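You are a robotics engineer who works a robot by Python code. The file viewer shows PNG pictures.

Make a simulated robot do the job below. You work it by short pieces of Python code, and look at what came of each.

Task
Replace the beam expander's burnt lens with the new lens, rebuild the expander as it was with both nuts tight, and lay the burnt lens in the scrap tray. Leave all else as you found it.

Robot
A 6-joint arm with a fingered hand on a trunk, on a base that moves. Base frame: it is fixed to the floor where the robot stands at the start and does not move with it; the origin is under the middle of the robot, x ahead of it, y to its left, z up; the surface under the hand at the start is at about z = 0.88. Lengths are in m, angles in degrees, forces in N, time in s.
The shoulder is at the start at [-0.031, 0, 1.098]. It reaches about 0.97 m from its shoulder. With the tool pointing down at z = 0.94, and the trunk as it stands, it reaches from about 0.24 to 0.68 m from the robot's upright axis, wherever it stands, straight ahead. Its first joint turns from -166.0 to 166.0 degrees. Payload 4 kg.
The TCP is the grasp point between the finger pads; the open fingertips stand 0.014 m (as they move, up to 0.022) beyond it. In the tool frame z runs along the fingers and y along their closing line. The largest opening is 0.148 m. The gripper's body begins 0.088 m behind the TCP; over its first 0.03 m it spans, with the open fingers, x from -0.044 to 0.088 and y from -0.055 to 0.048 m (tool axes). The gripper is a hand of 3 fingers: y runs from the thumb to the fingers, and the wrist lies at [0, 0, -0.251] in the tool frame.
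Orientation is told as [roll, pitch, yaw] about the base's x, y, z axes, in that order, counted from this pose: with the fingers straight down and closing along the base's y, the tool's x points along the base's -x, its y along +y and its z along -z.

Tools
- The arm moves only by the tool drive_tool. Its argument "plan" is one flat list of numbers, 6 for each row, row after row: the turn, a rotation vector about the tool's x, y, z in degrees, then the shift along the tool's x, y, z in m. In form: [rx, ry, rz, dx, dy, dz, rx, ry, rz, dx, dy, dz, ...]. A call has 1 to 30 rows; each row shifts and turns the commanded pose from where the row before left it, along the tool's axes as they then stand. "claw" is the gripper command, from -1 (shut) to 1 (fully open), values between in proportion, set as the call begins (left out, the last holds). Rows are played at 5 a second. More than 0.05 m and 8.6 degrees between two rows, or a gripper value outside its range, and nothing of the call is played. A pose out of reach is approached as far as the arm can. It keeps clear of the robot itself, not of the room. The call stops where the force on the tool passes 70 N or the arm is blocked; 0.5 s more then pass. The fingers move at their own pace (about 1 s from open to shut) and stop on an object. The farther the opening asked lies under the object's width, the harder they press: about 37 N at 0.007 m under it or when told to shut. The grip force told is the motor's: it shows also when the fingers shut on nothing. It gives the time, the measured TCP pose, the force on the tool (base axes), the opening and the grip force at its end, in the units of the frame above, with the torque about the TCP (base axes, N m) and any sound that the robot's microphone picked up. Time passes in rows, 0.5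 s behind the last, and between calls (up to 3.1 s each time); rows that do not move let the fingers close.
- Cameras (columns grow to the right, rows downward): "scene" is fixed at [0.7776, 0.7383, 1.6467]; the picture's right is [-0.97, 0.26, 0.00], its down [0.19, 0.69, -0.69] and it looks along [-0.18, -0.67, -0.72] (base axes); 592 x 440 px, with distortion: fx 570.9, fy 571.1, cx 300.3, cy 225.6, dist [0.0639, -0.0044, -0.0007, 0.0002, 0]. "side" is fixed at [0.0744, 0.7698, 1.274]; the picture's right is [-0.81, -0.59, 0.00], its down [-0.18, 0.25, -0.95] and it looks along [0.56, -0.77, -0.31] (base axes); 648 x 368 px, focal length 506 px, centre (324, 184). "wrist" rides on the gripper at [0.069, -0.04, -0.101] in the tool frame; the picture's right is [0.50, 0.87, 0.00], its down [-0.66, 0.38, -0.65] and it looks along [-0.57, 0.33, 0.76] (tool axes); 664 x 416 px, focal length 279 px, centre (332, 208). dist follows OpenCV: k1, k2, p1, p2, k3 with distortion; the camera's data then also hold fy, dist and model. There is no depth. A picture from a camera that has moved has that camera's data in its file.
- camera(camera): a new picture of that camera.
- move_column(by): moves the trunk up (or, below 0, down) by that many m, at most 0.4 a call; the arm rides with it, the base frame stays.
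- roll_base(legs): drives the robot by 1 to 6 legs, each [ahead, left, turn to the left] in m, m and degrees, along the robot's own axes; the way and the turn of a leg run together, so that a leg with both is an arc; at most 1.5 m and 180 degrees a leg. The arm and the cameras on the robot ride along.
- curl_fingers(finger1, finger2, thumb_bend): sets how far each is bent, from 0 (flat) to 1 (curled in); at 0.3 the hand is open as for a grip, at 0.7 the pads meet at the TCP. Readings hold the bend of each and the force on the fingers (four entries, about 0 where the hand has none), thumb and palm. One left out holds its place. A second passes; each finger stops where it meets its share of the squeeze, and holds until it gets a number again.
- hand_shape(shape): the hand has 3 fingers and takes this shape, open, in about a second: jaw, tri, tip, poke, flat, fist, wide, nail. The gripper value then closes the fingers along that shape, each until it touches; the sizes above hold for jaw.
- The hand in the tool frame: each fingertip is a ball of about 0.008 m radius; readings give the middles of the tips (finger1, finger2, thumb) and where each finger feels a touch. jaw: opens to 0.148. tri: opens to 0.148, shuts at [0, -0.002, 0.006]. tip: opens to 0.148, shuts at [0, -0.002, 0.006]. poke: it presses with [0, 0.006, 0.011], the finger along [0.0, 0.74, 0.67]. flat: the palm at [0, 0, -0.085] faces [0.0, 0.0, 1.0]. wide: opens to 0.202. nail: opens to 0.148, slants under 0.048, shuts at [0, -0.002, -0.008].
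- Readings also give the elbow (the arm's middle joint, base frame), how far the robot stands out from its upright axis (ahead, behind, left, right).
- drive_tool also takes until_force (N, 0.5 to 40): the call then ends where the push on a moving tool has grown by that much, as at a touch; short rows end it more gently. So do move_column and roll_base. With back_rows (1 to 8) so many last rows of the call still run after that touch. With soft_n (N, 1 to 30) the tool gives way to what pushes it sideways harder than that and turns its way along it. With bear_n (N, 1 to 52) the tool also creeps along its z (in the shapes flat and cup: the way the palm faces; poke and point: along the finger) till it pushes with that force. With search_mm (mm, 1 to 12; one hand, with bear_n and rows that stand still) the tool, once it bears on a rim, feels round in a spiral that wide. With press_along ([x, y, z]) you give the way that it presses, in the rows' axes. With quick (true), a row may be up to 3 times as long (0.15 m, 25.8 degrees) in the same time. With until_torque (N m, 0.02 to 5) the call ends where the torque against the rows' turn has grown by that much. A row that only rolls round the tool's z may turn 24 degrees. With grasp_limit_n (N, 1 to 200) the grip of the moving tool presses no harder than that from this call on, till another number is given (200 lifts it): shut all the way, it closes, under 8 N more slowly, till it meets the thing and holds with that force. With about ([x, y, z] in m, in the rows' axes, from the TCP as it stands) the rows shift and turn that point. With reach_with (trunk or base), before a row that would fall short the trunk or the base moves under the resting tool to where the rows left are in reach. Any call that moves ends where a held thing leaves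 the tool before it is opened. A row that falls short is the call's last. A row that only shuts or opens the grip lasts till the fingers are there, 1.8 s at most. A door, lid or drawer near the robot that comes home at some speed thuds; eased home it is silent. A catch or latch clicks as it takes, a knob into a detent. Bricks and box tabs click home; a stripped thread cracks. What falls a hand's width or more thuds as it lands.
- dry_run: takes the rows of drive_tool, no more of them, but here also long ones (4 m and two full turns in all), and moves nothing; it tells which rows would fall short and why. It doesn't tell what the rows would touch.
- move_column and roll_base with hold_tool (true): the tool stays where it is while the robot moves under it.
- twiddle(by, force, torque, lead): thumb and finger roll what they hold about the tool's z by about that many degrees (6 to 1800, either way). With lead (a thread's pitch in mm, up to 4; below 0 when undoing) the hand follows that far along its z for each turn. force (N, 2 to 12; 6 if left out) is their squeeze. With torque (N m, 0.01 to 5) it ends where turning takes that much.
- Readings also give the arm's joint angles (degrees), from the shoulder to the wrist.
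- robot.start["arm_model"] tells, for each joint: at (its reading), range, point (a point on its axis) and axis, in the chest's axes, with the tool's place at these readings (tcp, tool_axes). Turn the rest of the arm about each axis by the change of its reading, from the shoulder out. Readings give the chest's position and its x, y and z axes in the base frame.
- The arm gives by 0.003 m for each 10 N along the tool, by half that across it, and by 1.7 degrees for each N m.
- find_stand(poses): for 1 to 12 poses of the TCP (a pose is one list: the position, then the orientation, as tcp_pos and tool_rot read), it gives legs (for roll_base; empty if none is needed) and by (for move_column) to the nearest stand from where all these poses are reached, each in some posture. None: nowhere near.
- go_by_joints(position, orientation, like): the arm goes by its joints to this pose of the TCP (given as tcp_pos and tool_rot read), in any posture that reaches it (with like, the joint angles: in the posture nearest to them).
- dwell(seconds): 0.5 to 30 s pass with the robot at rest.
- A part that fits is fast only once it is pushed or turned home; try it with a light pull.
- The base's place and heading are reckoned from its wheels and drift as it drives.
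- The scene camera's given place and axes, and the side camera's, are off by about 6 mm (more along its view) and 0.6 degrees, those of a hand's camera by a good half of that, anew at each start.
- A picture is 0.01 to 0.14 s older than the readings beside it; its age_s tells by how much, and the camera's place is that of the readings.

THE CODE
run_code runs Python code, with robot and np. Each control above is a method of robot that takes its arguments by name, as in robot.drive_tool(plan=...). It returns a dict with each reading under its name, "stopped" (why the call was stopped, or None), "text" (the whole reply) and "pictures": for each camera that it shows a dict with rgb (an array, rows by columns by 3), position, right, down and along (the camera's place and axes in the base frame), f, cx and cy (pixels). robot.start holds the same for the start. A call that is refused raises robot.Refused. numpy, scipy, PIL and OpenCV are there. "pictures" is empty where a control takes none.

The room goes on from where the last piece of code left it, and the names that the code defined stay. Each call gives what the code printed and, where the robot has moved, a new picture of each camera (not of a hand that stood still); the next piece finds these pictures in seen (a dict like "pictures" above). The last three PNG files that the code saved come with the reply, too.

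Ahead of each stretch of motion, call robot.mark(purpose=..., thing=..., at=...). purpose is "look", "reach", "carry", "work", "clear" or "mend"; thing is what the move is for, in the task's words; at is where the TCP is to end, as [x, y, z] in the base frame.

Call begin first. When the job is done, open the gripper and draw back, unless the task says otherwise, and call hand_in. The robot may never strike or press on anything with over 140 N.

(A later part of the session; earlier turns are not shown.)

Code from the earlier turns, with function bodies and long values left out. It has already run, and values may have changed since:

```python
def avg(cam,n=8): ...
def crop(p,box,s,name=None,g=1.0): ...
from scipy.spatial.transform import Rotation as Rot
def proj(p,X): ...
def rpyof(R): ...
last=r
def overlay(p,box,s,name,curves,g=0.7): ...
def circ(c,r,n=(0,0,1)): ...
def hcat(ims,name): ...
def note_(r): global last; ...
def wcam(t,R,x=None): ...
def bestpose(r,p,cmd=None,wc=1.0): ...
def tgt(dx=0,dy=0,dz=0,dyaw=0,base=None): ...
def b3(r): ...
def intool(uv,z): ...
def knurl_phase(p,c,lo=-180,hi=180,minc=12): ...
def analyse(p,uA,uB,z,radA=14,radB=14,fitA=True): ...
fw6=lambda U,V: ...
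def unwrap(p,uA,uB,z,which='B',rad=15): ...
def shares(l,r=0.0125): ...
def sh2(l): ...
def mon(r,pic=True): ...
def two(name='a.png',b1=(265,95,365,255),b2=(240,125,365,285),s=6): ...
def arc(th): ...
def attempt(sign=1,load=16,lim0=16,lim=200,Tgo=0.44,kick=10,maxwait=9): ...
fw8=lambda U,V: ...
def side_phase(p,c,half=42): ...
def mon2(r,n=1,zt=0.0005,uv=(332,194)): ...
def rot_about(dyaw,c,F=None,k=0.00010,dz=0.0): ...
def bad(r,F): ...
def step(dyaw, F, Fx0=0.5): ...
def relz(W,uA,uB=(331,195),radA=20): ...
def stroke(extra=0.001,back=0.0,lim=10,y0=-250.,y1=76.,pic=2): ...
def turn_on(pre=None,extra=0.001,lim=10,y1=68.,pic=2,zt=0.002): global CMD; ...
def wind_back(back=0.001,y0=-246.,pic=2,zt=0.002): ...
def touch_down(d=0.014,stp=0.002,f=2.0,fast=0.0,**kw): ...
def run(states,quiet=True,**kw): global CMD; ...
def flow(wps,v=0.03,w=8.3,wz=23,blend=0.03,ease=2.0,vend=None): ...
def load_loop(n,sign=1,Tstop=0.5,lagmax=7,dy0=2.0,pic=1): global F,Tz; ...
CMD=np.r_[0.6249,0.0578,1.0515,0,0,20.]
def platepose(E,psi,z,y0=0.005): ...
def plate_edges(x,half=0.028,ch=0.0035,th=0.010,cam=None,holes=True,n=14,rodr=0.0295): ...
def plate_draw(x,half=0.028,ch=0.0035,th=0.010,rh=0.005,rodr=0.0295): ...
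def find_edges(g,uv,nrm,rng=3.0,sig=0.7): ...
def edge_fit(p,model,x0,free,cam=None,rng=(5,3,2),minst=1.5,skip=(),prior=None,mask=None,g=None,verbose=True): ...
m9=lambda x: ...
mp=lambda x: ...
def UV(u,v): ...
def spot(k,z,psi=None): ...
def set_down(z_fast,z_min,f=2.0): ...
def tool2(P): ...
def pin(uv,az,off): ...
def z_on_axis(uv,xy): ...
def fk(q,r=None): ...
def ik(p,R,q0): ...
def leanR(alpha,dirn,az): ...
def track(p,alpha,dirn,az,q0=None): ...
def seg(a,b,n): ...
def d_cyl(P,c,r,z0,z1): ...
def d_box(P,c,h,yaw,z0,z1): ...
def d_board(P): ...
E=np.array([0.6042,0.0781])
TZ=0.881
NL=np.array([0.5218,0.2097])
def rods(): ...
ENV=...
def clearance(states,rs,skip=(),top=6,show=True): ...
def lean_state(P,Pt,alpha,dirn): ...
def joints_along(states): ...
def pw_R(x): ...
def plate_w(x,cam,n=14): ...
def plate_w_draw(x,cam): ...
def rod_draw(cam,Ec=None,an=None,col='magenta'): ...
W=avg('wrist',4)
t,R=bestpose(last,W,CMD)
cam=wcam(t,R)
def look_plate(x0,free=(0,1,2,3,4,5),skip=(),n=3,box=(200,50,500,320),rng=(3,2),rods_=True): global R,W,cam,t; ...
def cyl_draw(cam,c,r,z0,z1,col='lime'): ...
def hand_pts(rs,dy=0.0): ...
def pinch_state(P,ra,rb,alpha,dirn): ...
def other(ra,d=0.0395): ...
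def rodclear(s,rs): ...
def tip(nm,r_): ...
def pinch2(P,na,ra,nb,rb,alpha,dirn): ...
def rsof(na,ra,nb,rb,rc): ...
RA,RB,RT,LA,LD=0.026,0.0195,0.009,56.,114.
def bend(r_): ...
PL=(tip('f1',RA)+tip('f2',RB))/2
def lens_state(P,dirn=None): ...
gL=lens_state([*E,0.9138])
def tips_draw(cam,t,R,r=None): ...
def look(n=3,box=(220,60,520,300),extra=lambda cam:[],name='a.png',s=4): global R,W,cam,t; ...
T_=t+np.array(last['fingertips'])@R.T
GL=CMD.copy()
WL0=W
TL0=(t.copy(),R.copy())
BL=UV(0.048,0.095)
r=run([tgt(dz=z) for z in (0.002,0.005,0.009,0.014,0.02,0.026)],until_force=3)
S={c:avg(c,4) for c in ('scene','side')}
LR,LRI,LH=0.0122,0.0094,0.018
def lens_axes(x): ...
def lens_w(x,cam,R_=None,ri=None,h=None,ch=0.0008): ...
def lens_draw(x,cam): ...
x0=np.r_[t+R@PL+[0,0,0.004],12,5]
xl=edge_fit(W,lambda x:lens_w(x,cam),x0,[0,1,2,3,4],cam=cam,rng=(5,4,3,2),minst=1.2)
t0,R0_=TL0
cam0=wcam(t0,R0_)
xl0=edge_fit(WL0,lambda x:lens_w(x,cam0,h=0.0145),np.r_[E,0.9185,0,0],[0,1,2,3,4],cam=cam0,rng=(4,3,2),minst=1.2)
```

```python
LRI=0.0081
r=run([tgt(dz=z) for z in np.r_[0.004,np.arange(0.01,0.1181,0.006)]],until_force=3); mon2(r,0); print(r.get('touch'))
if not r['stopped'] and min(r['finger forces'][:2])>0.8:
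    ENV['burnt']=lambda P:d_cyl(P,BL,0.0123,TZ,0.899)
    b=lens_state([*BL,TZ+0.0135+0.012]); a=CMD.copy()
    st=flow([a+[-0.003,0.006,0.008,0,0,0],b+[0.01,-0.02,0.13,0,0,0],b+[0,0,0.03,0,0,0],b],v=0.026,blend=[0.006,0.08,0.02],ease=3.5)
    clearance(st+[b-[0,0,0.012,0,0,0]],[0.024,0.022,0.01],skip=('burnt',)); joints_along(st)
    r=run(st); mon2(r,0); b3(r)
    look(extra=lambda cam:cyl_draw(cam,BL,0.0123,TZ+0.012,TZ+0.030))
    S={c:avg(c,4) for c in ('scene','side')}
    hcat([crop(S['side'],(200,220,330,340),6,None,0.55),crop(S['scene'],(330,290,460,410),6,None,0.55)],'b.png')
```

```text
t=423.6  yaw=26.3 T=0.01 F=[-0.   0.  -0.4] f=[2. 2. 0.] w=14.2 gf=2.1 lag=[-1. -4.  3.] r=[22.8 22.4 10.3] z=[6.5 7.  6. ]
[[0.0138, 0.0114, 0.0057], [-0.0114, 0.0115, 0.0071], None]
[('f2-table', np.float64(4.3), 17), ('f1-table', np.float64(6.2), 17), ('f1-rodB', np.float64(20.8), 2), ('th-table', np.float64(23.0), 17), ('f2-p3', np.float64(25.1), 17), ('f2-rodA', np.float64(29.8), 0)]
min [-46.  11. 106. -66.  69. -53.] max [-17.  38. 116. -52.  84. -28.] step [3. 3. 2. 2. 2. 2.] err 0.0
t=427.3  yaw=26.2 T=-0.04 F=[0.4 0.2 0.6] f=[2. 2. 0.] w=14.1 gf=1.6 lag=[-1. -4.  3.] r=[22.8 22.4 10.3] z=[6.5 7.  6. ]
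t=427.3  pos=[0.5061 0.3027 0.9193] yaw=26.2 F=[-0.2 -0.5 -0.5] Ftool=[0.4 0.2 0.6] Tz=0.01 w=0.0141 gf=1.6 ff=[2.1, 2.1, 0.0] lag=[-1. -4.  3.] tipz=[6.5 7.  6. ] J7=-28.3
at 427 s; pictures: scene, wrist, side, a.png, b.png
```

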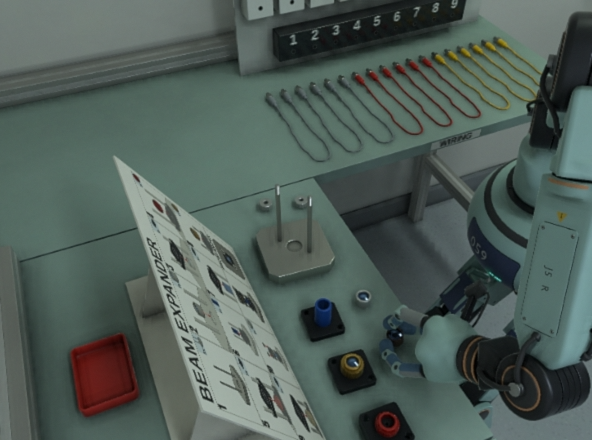

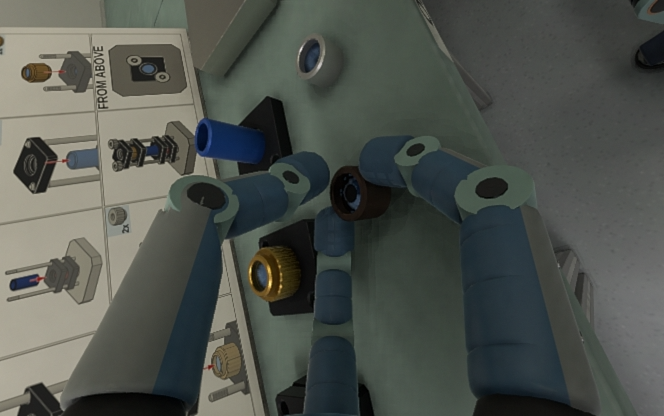

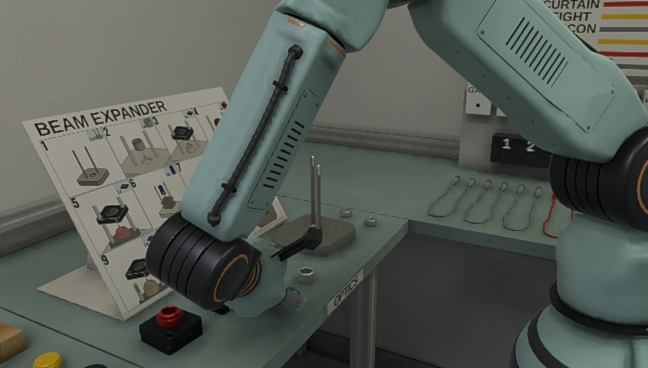

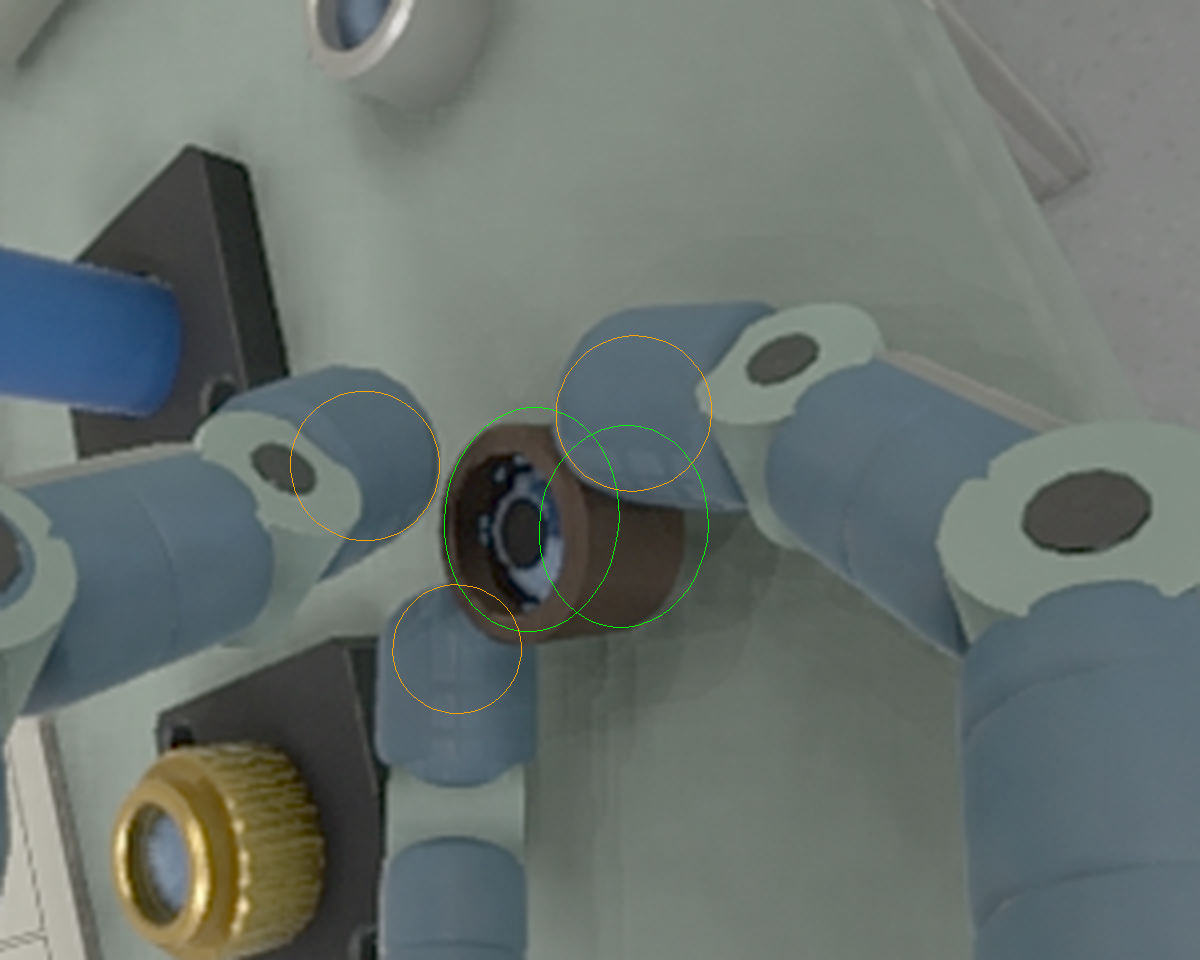

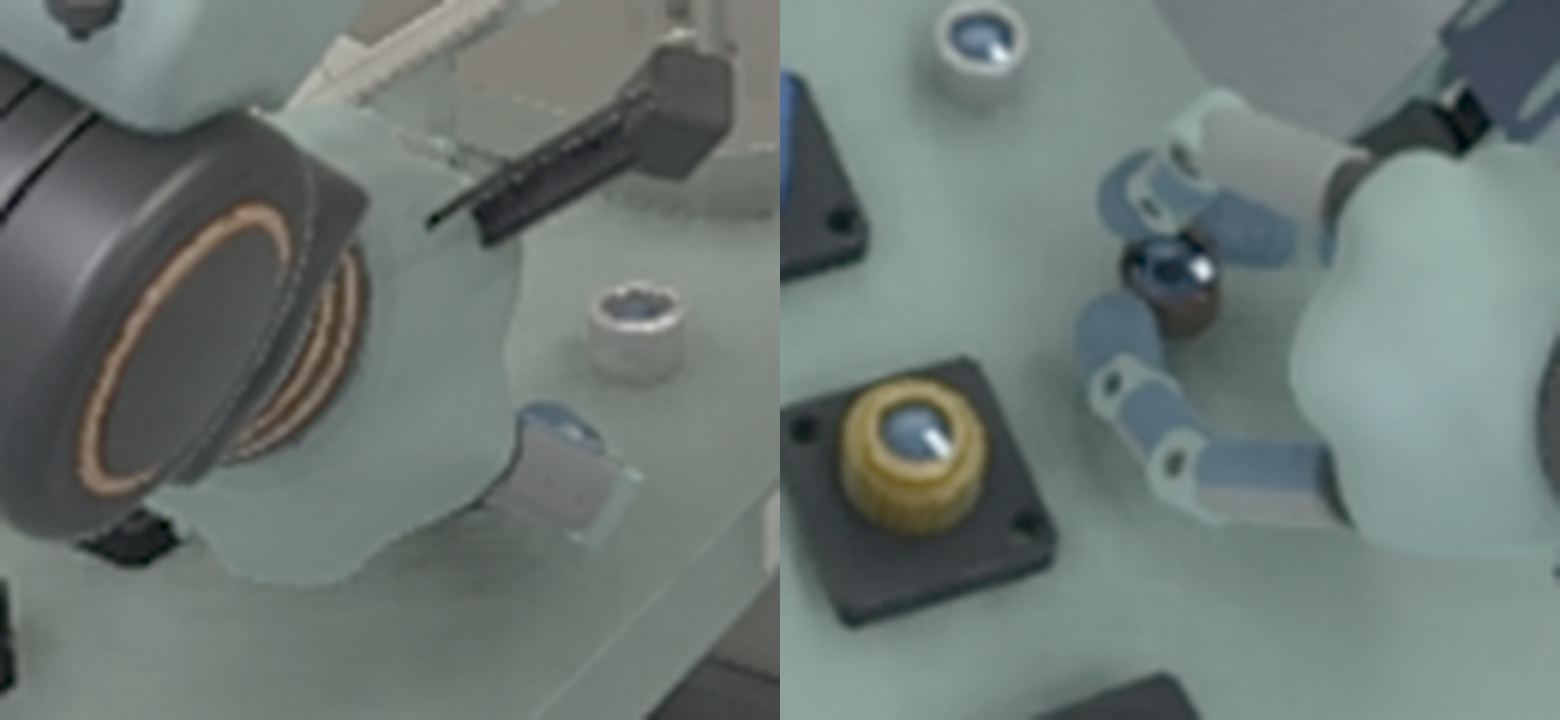

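```python
W=avg('wrist',3); S=avg('scene',3); D=avg('side',3)
from PIL import Image
Image.fromarray(np.clip(W['rgb'],0,255).astype('uint8')).resize((1328,832),Image.LANCZOS).save('a.png')
Image.fromarray(np.clip(S['rgb'],0,255).astype('uint8')).resize((1184,880),Image.LANCZOS).save('b.png')
Image.fromarray(np.clip(D['rgb'],0,255).astype('uint8')).resize((1296,736),Image.LANCZOS).save('c.png')
import dis
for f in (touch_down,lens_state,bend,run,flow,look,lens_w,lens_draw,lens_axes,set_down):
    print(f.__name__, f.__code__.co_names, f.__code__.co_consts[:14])
print(CMD, GL, gL, PL)
```

```text
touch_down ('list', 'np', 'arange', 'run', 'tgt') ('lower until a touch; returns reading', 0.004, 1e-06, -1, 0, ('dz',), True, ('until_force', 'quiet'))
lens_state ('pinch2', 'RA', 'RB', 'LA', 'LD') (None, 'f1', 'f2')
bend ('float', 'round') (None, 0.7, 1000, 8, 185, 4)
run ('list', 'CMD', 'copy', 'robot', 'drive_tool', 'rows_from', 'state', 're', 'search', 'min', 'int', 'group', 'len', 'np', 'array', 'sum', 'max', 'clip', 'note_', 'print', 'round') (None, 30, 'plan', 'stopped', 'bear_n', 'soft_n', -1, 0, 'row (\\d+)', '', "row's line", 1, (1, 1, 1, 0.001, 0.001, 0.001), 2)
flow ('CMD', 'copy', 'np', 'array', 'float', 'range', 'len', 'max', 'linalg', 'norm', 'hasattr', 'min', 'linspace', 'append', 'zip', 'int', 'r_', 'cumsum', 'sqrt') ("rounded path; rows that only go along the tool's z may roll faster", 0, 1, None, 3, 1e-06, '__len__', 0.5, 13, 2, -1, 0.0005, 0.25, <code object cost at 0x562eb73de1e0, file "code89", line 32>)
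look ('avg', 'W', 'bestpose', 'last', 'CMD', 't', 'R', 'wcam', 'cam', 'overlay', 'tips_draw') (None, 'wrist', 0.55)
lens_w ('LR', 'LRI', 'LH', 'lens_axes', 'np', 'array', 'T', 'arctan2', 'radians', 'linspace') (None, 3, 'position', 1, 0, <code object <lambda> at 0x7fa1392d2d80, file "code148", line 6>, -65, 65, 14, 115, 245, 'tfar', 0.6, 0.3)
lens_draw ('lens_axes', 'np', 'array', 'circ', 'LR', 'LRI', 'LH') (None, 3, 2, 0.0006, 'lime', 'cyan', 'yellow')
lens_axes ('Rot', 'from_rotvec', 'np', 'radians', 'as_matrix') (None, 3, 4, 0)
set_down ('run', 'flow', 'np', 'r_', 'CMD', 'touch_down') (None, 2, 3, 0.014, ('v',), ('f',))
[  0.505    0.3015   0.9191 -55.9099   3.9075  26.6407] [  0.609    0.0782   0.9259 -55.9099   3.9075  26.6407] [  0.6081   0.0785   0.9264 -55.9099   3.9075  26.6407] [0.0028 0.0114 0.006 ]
at 427 s; pictures: a.png, b.png, c.png
```

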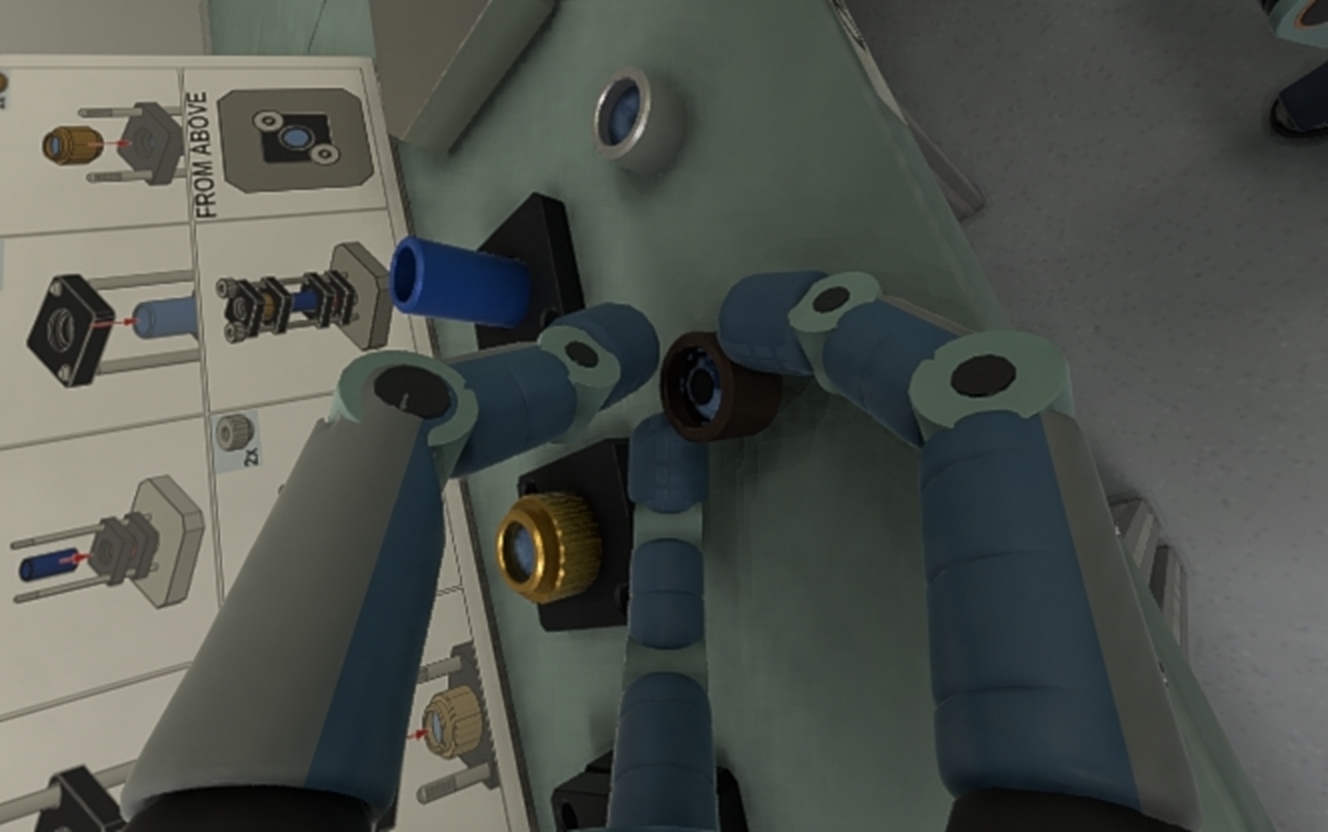

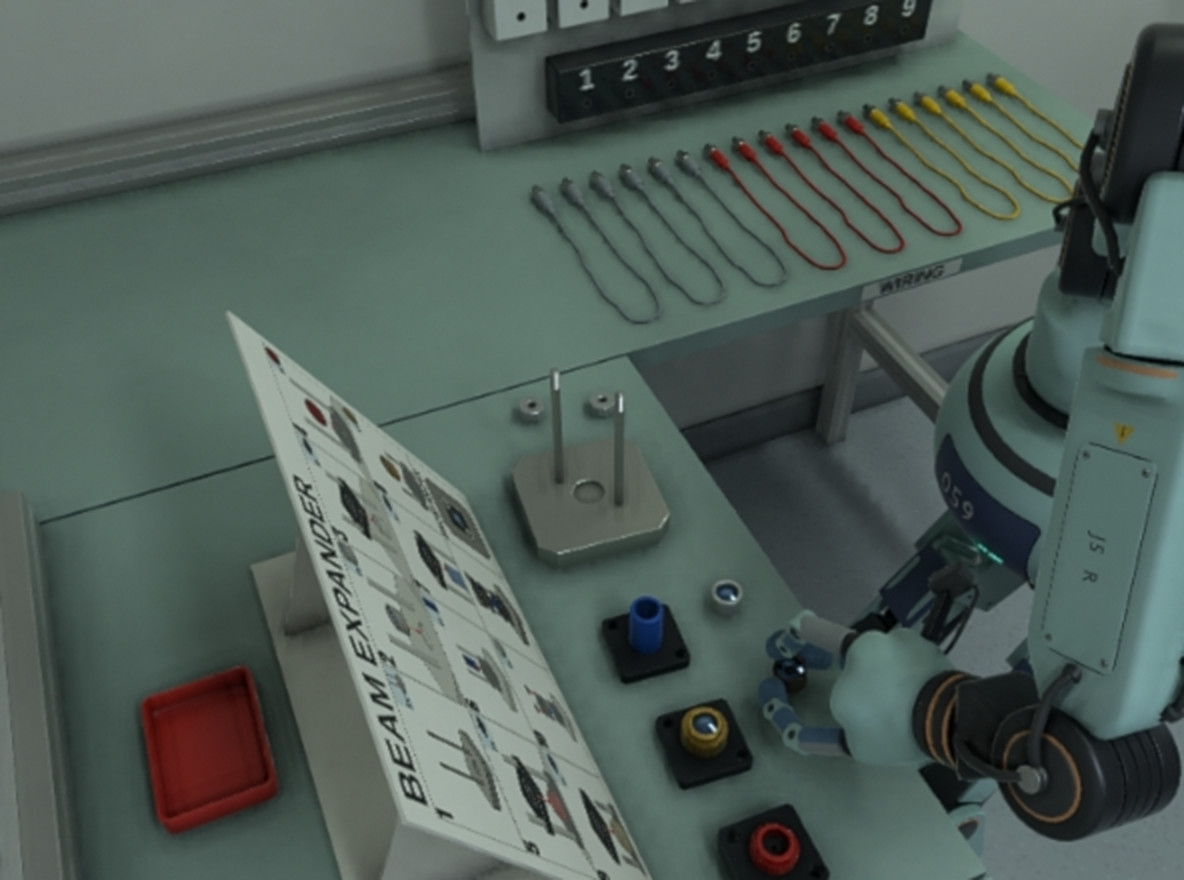

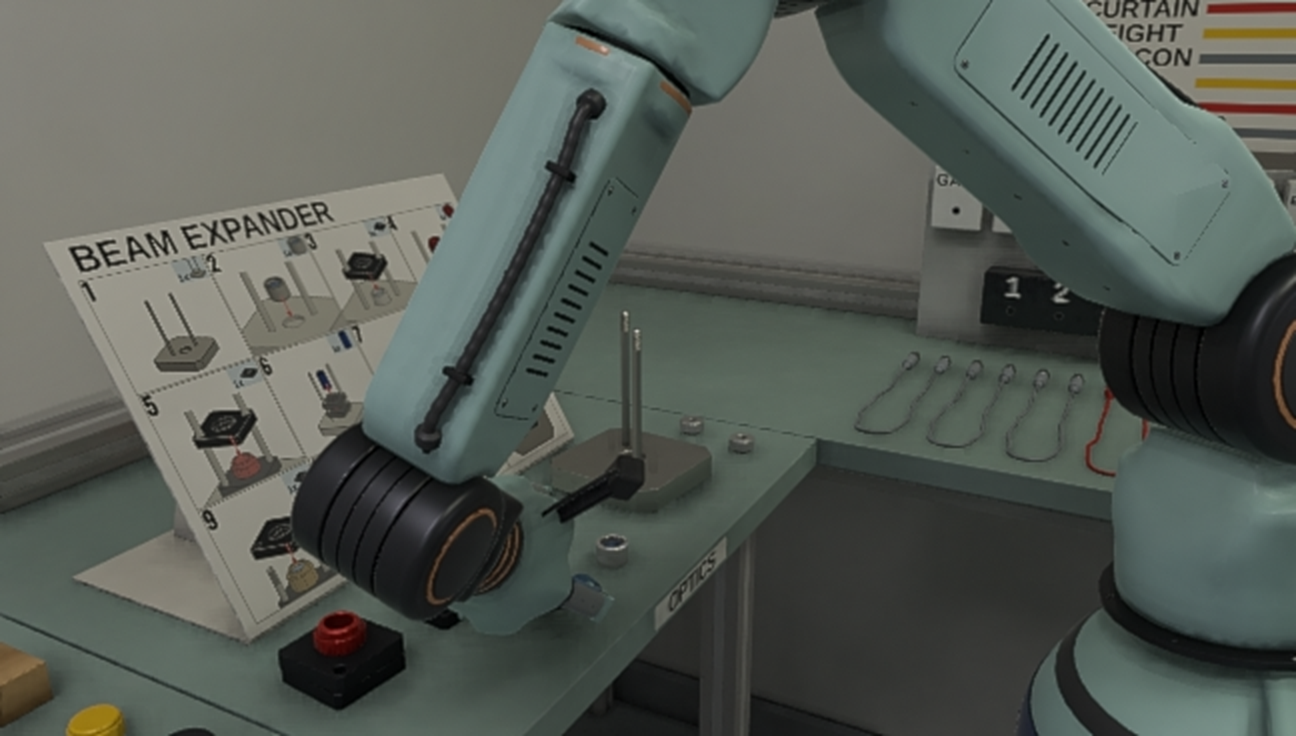

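```python
r=touch_down(0.014,0.002,1.5)
print(r['stopped'],r['tcp_pos'],r['force'],r['bend'],r['finger forces'],CMD)
W=avg('wrist',2)
crop(W,(280,120,440,260),6,'a.png',0.6)
```

```text
resynced [  0.505    0.3015   0.9067 -55.9099   3.9075  26.6407]
stopped in row 7: the force on the tool changed by as much as was asked; the commanded pose now lies on the row's line, as far along as the tool got [0.5054, 0.3023, 0.9067] [0.0, -0.2, -0.3] [0.62, 0.62, 0.69] [1.9, 1.9, 0.0, 0.0, 0.0, 0.0] [  0.505    0.3015   0.9067 -55.9099   3.9075  26.6407]
at 429 s; pictures: scene, wrist, side, a.png
```

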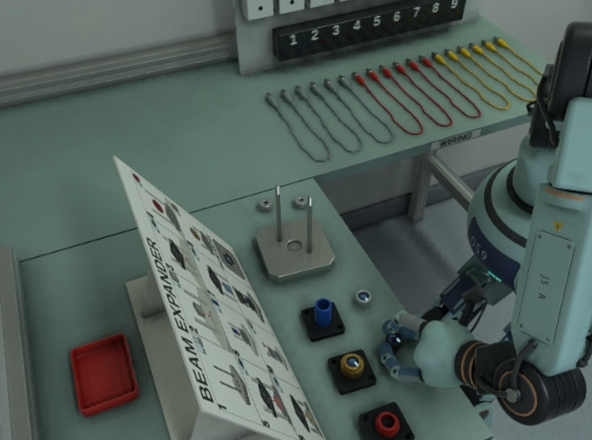

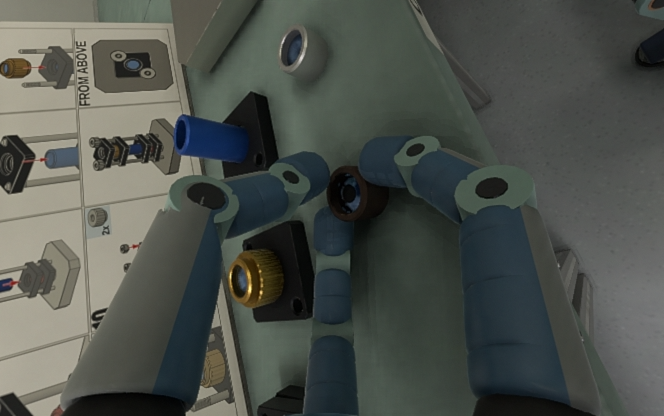

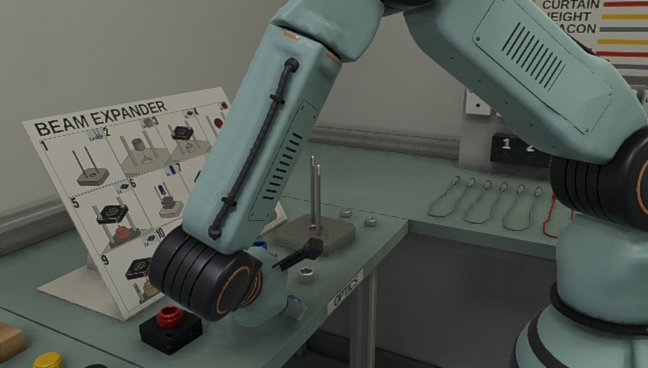

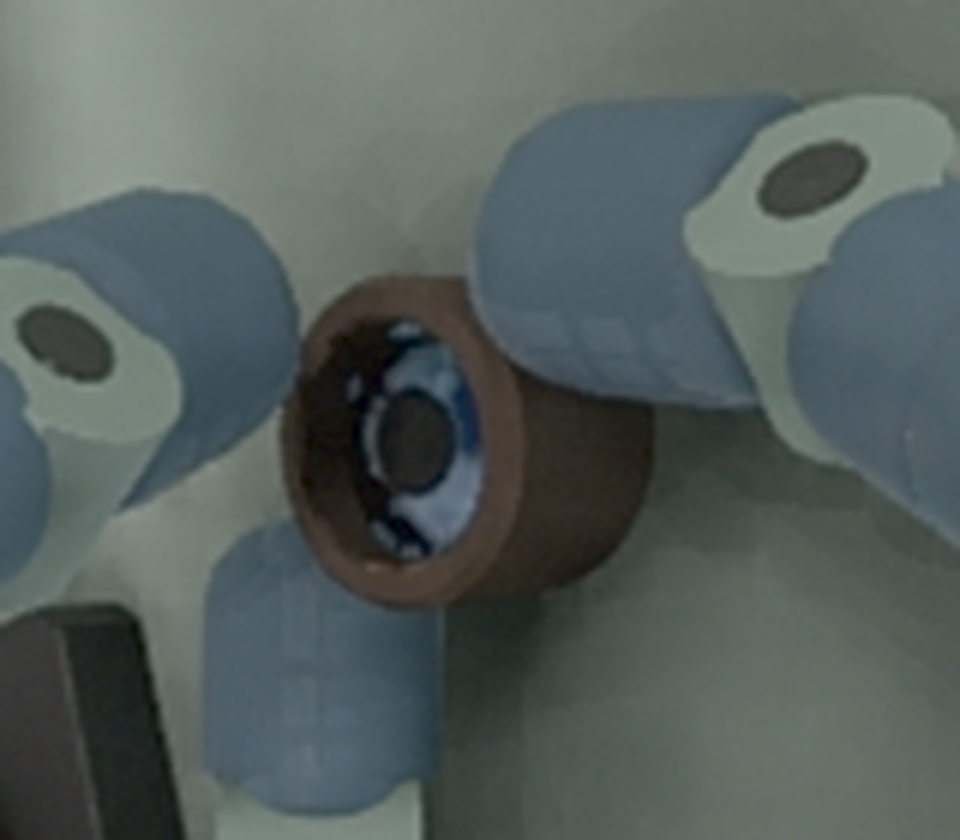

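```python
robot.mark(purpose='clear',thing='burnt lens',at=[float(v) for v in (CMD[0],CMD[1],CMD[2]+0.03)])
r=robot.curl_fingers(finger1=bend(RA+0.004),finger2=bend(RB+0.004)); note_(r)
print(r['stopped'],r['tcp_pos'],r['force'],r['bend'],r['finger forces'],r['fingertips'])
print(bend(RA+0.004),bend(RB+0.004),bend(RA),bend(RB),LA,LD,LR,LH,LRI)
look()
```

```text
None [0.5054, 0.3023, 0.9067] [-0.2, -0.4, 1.0] [0.59, 0.61, 0.69] [0.1, 0.0, 0.0, 0.1, 0.1, 0.0] [[0.0246, 0.0141, 0.0059], [-0.0205, 0.0137, 0.006], [0.0005, -0.0103, 0.006]]
0.5811 0.6162 0.6027 0.6378 56.0 114.0 0.0122 0.018 0.0081
at 430 s; pictures: scene, wrist, side, a.png
```

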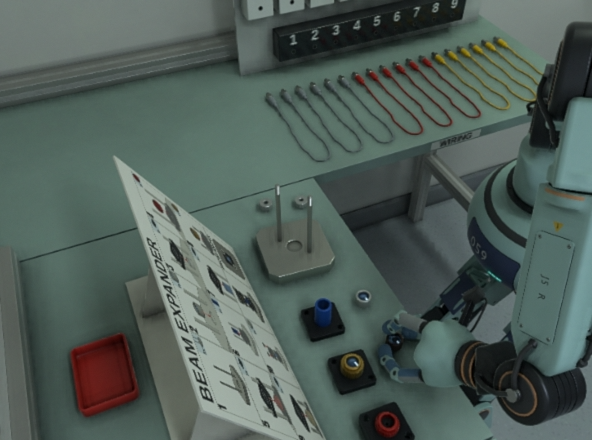

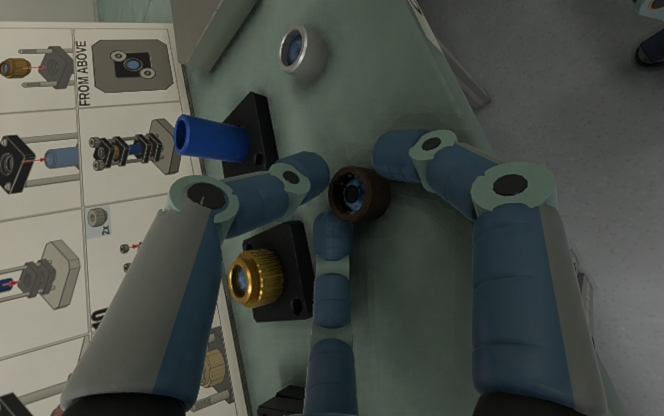

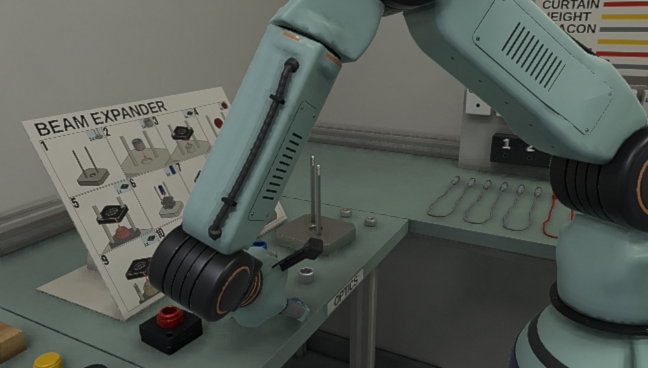

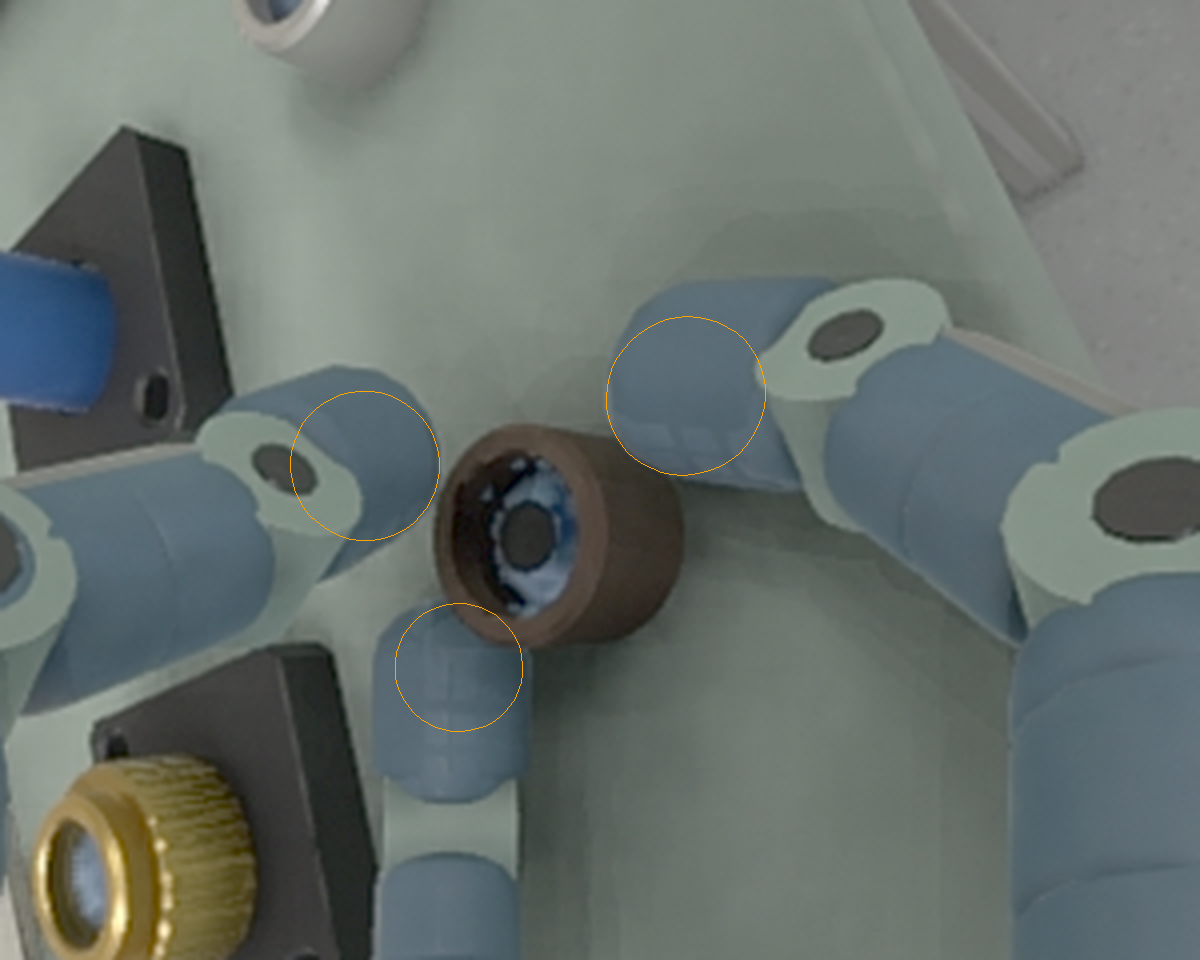

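```python
import dis
W=avg('wrist',5); t,R=bestpose(last,W,CMD); cam=wcam(t,R)
print(t, rpyof(R))
dis.dis(lens_draw)
```

```text
[0.5052 0.3022 0.907 ] [-55.914    4.0558  26.4171]
  9           RESUME                   0

 10           LOAD_GLOBAL              1 (lens_axes + NULL)
              LOAD_FAST                0 (x)
              CALL                     1
              STORE_FAST               2 (M)
              LOAD_GLOBAL              2 (np)
              LOAD_ATTR                5 (array + NULL|self)
              LOAD_FAST                0 (x)
              LOAD_CONST               0 (None)
              LOAD_CONST               1 (3)
              BINARY_SLICE
              CALL                     1
              STORE_FAST_LOAD_FAST    50 (c, M)
              LOAD_CONST               0 (None)
              LOAD_CONST               0 (None)
              BUILD_SLICE              2
              LOAD_CONST               2 (2)
              BUILD_TUPLE              2
              BINARY_SUBSCR
              STORE_FAST_LOAD_FAST    65 (n, cam)
              LOAD_GLOBAL              7 (circ + NULL)
              LOAD_FAST                3 (c)
              LOAD_GLOBAL              8 (LR)
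              LOAD_CONST               3 (0.0006)
              BINARY_OP               10 (-)
              LOAD_FAST                4 (n)
              CALL                     3
              LOAD_CONST               4 ('lime')
              BUILD_TUPLE              3
              LOAD_FAST                1 (cam)
              LOAD_GLOBAL              7 (circ + NULL)
              LOAD_FAST                3 (c)
              LOAD_GLOBAL             10 (LRI)
              LOAD_FAST                4 (n)
              CALL                     3
              LOAD_CONST               5 ('cyan')
              BUILD_TUPLE              3
              LOAD_FAST                1 (cam)
              LOAD_GLOBAL              7 (circ + NULL)
              LOAD_FAST_LOAD_FAST     52 (c, n)
              LOAD_GLOBAL             12 (LH)
              BINARY_OP                5 (*)
              BINARY_OP               10 (-)
              LOAD_GLOBAL              8 (LR)
              LOAD_FAST                4 (n)
              CALL                     3
              LOAD_CONST               6 ('yellow')
              BUILD_TUPLE              3
              BUILD_LIST               3
              RETURN_VALUE
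at 430 s; pictures: none, as the robot has not moved
```

```python
dis_=None
try:
    xb=edge_fit(W,lambda x:lens_w(x,cam),[0.501,0.301,TZ+0.018,0,0],[0,1,2],cam=cam)
    print(xb)
    xn=edge_fit(W,lambda x:lens_w(x,cam),[*NL,TZ+0.018,0,0],[0,1,2],cam=cam)
    print(xn)
except Exception as e:
    import traceback; traceback.print_exc()
```

```text
fit n 63 med 0.76 in 0.43 {'tfar': (14, -0.3), 'tnear': (12, 0.7), 'inear': (13, 0.2), 'ifar': (11, 0.7), 'bot': (13, -1.1)}
[0.5002 0.3016 0.901  0.     0.    ]
fit n 65 med 0.46 in 0.54 {'tfar': (11, -0.4), 'tnear': (14, -0.1), 'inear': (14, 0.9), 'ifar': (12, 1.0), 'bot': (14, -0.4)}
[0.5265 0.2041 0.891  0.     0.    ]
at 430 s; pictures: none, as the robot has not moved
```

```python
def lm(x): return lens_w(x[:5],cam,R_=x[5],ri=x[6],h=x[7])
for x0 in ([0.501,0.301,TZ+0.018,0,0,0.0122,0.0081,0.018],[*NL,TZ+0.018,0,0,0.0122,0.0081,0.018]):
    xx=edge_fit(W,lm,x0,[0,1,5,6,7],cam=cam); print(np.round(xx,4))
xb=edge_fit(W,lambda x:lens_w(x,cam),[0.501,0.301,TZ+0.018,0,0],[0,1],cam=cam)
xn=edge_fit(W,lambda x:lens_w(x,cam),[*NL,TZ+0.018,0,0],[0,1],cam=cam)
print(xb,xn)
overlay(W,(320,150,400,235),10,'a.png',lens_draw(xb,cam),0.5)
overlay(W,(265,15,345,100),10,'b.png',lens_draw(xn,cam),0.7)
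```

```text
fit n 68 med 0.28 in 0.81 {'tfar': (14, -0.4), 'tnear': (14, 0.2), 'inear': (12, -0.4), 'ifar': (14, 0.2), 'bot': (14, 0.0)}
[0.5022 0.302  0.899  0.     0.     0.0132 0.0093 0.0147]
fit n 69 med 0.41 in 0.64 {'tfar': (13, -0.1), 'tnear': (14, 0.2), 'inear': (14, -0.0), 'ifar': (14, 0.2), 'bot': (14, -0.3)}
[0.5194 0.2141 0.899  0.     0.     0.0109 0.0084 0.0169]
fit n 64 med 0.68 in 0.48 {'tfar': (14, -0.3), 'tnear': (12, 0.8), 'inear': (14, 0.2), 'ifar': (11, 0.7), 'bot': (13, -0.8)}
fit n 64 med 0.52 in 0.58 {'tfar': (9, -0.7), 'tnear': (14, -0.7), 'inear': (14, 0.5), 'ifar': (14, 0.4), 'bot': (13, 0.2)}
[0.5016 0.3009 0.899  0.     0.    ] [0.5195 0.214  0.899  0.     0.    ]
at 430 s; pictures: a.png, b.png
```

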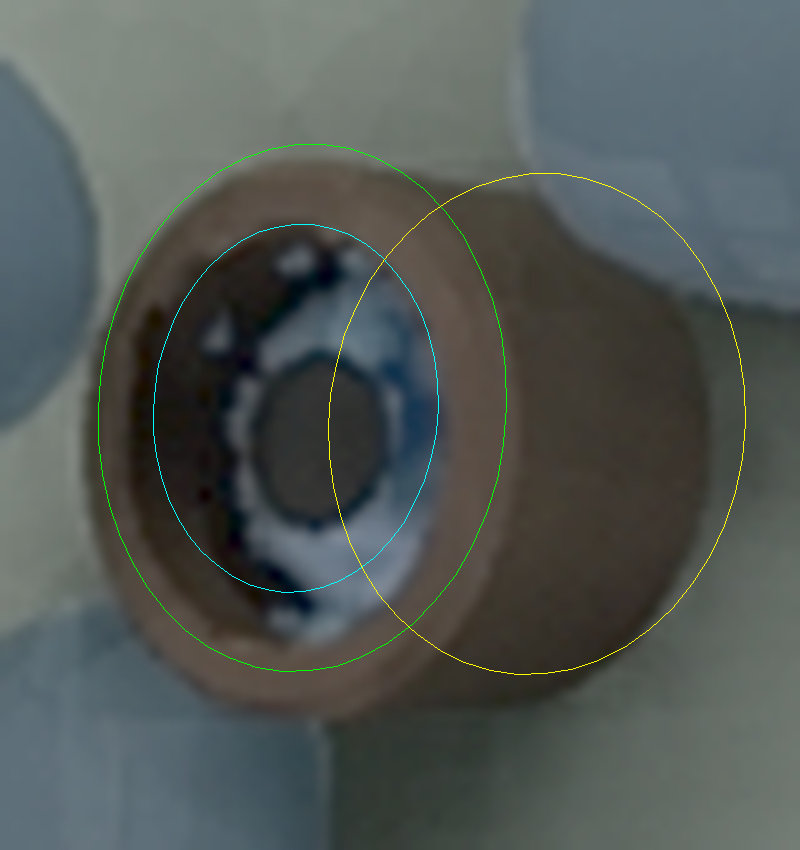

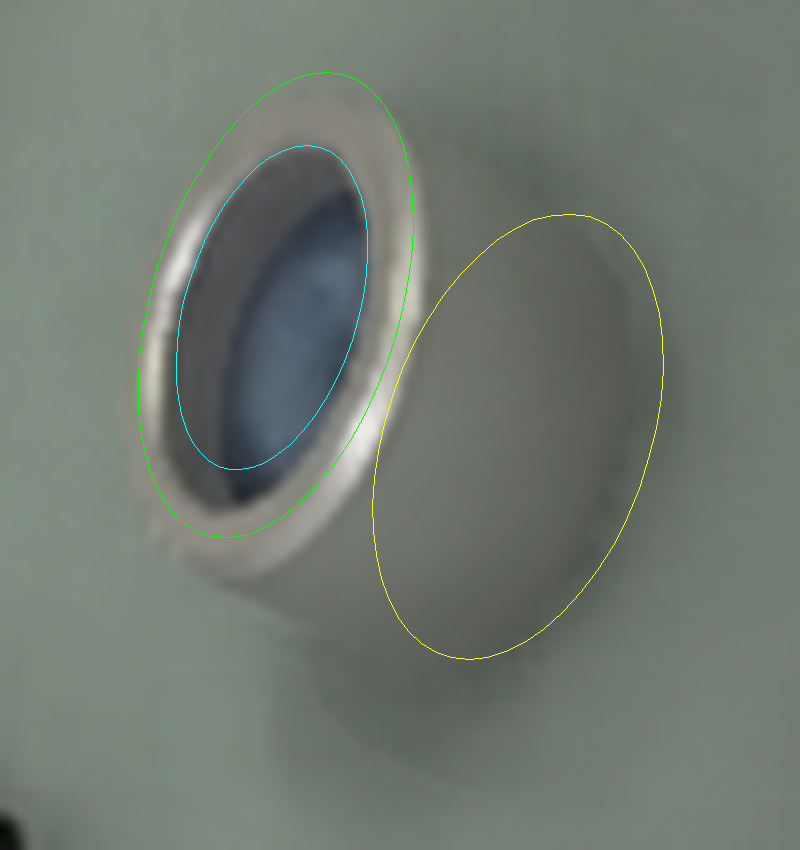

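```python
o=lens_w(xb,cam)
print(type(o),len(o)); 
for e in (o.items() if isinstance(o,dict) else o): print([ (a if isinstance(a,str) else np.shape(a)) for a in e])
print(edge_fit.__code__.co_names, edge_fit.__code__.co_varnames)
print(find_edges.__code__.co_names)
print(proj(cam,np.array([[0.5,0.3,0.9],[0.5,0.31,0.9]])))
print(cam.keys())
```

```text
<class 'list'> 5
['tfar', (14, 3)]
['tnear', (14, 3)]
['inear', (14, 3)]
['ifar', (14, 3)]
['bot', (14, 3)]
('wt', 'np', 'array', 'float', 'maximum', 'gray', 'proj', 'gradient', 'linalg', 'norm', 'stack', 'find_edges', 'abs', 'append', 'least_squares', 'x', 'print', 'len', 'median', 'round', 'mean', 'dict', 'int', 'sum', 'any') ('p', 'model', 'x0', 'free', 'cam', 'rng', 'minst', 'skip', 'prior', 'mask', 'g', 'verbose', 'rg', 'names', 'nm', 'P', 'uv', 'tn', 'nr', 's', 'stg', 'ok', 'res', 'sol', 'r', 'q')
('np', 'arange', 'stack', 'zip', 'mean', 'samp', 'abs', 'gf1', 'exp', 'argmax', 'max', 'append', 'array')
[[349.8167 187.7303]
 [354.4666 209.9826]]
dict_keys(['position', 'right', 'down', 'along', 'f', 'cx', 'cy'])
at 430 s; pictures: none, as the robot has not moved
```

```python
def cyl_model(x,cam,R_,ri,h,ch=0.0005,parts=('tfar','tnear','inear','ifar','bot','s1','s2')):
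    """x: top centre xyz, tilt rx, ry (deg)"""
    M=lens_axes(x); c=np.array(x[:3],float); n=M[:,2]
    v=M.T@(np.array(cam['position'])-c); a0=np.arctan2(v[1],v[0]); d=np.hypot(v[0],v[1])
    def arc_(r,z,a,b,k=14):
        th=a0+np.radians(np.linspace(a,b,k)); return c+np.c_[r*np.cos(th),r*np.sin(th),np.full(k,z)]@M.T
    at=np.degrees(np.arccos(R_/d))
    def side(sg):
        th=a0+sg*np.radians(at); zz=np.linspace(-0.002,-h+0.002,8); return c+np.c_[np.full(8,R_*np.cos(th)),np.full(8,R_*np.sin(th)),zz]@M.T
    out={'tfar':arc_(R_-ch*0.5,-ch*0.3,100,260,18),'tnear':arc_(R_-ch*0.5,-ch*0.5,-60,60),'inear':arc_(ri,0,-85,85),'ifar':arc_(ri,0,95,265),'bot':arc_(R_,-h+ch*0.5,-70,70),'s1':side(1),'s2':side(-1)}
    return [(k,out[k]) for k in parts]
def cdraw(m,cam,col='lime'): return [(cam,P,col) for _,P in m]
def lm(x): return cyl_model(x[:5],cam,x[5],x[6],x[7])
xb2=edge_fit(W,lm,[0.5022,0.3022,TZ+0.017,0,0,0.0130,0.0095,0.015],[0,1,5,6,7],cam=cam,rng=(2.5,2,1.5)); print(np.round(xb2,4))
xn2=edge_fit(W,lm,[0.5205,0.2125,TZ+0.017,0,0,0.0125,0.0092,0.016],[0,1,5,6,7],cam=cam,rng=(2.5,2,1.5)); print(np.round(xn2,4))
overlay(W,(320,150,400,235),10,'a.png',cdraw(lm(xb2),cam),0.5)
overlay(W,(265,15,345,100),10,'b.png',cdraw(lm(xn2),cam),0.7)
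```

```text
fit n 87 med 0.2 in 0.9 {'tfar': (18, 0.0), 'tnear': (14, 0.3), 'inear': (13, -0.1), 'ifar': (14, 0.1), 'bot': (13, -0.0), 's1': (8, 0.4), 's2': (7, -0.4)}
[0.5031 0.3018 0.898  0.     0.     0.0127 0.0093 0.0156]
fit n 80 med 0.29 in 0.79 {'tfar': (14, -0.2), 'tnear': (14, 0.1), 'inear': (14, -0.7), 'ifar': (14, 0.3), 'bot': (13, -0.1), 's1': (6, 0.1), 's2': (5, 0.3)}
[0.5207 0.2143 0.898  0.     0.     0.0123 0.0094 0.0148]
at 430 s; pictures: a.png, b.png
```

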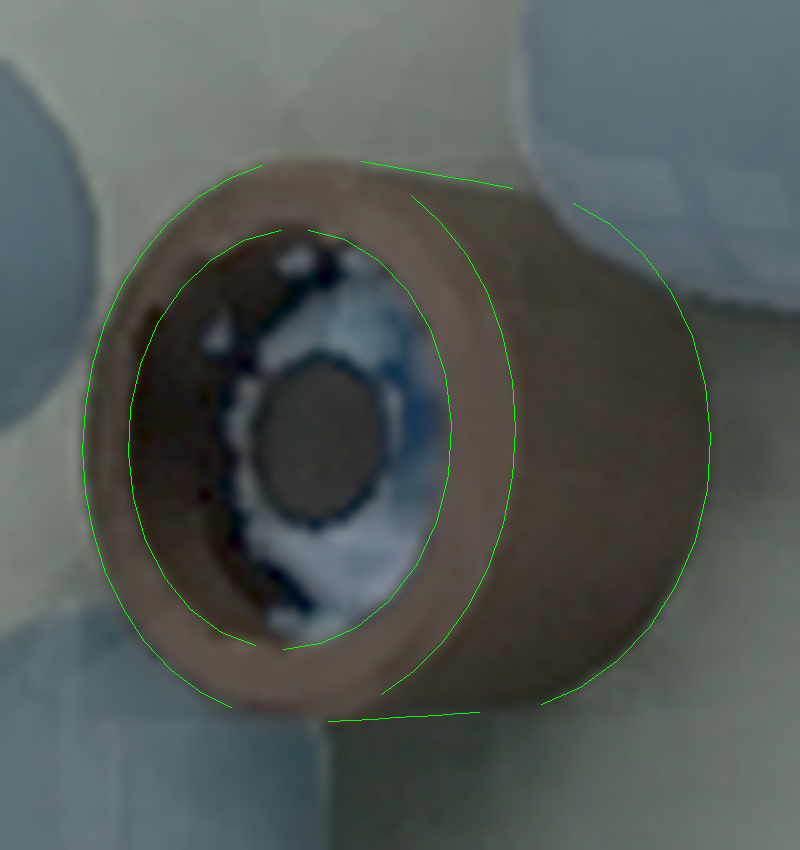

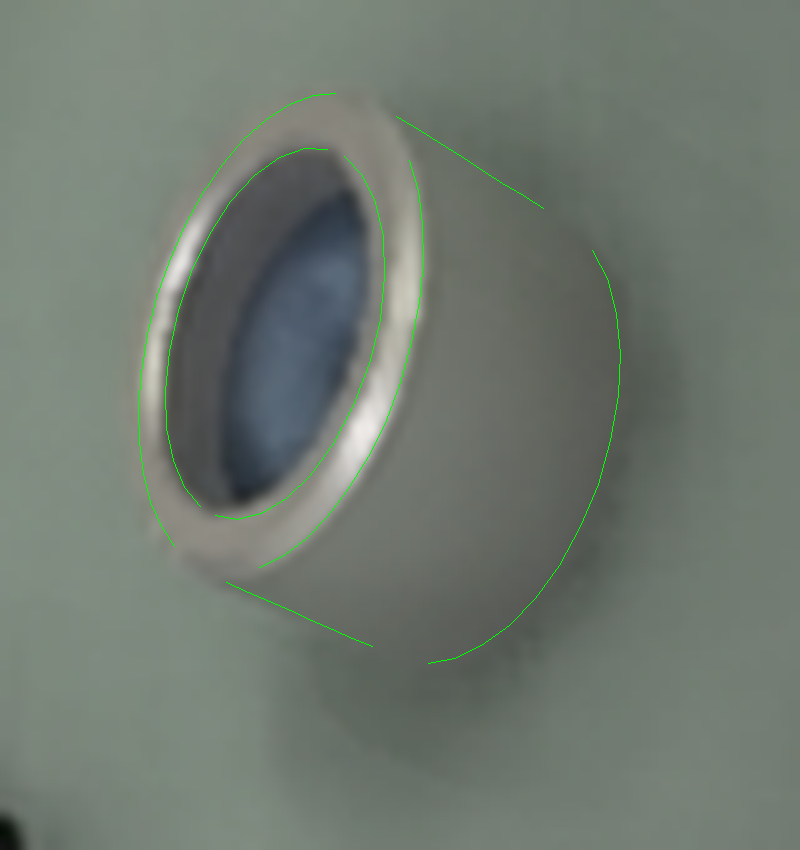

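```python
LR,LRI,LH=0.0125,0.0093,0.016
print(type(ENV), list(ENV.keys()) if isinstance(ENV,dict) else ENV)
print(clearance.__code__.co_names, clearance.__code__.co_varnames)
print(rsof('f1',RA+0.004,'f2',RB+0.004,RT))
BL=np.array([0.5035,0.3012])
NL=np.array([0.5214,0.2115])
s1=CMD.copy(); s1[2]+=0.035
s2=lens_state([*NL,TZ+0.0135+0.035]); s3=lens_state([*NL,TZ+0.028])
st=flow([s1,s2,s3],v=0.025,blend=0.02)
print(len(st))
clearance(st+[lens_state([*NL,TZ+0.0135])] if isinstance(st,list) else list(st),rsof('f1',RA+0.004,'f2',RB+0.004,RT))
```

```text
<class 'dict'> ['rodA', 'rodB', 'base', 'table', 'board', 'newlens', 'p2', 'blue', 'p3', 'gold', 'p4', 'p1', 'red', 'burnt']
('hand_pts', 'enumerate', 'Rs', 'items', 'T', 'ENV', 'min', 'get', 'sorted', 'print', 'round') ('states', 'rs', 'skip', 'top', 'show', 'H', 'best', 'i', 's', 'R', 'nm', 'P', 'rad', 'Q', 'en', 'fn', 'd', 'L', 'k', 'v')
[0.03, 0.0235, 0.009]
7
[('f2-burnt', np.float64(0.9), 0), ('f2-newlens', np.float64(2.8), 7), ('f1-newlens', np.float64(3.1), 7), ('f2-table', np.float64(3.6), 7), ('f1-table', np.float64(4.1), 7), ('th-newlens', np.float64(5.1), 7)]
at 430 s; pictures: none, as the robot has not moved
```

```python
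g=lens_state([*NL,TZ+0.0135])
robot.mark(purpose='reach',thing='new lens',at=[float(v) for v in g[:3]])
r=run(st)
print(r['stopped'],r['tcp_pos'],r['force'],r['bend'],r['finger forces'],r['fingertips'])
W=avg('wrist',4); t,R=bestpose(last,W,CMD); cam=wcam(t,R); print(t,rpyof(R),CMD)
def lm5(x): return cyl_model(x[:5],cam,LR,LRI,LH)
overlay(W,(280,120,440,260),6,'a.png',cdraw(lm5([*NL,TZ+0.016,0,0]),cam),0.7)
```

```text
None [0.5252, 0.2123, 0.9218] [0.1, 0.3, 0.4] [0.58, 0.61, 0.69] [0.0, 0.1, 0.1, 0.0, 0.0, 0.0] [[0.0256, 0.0153, 0.0063], [-0.0205, 0.0137, 0.006], [0.0005, -0.0103, 0.006]]
[0.5254 0.2121 0.9221] [-55.8813   4.1463  26.3611] [  0.5253   0.2119   0.9216 -55.9099   3.9075  26.6407]
at 432 s; pictures: scene, wrist, side, a.png
```

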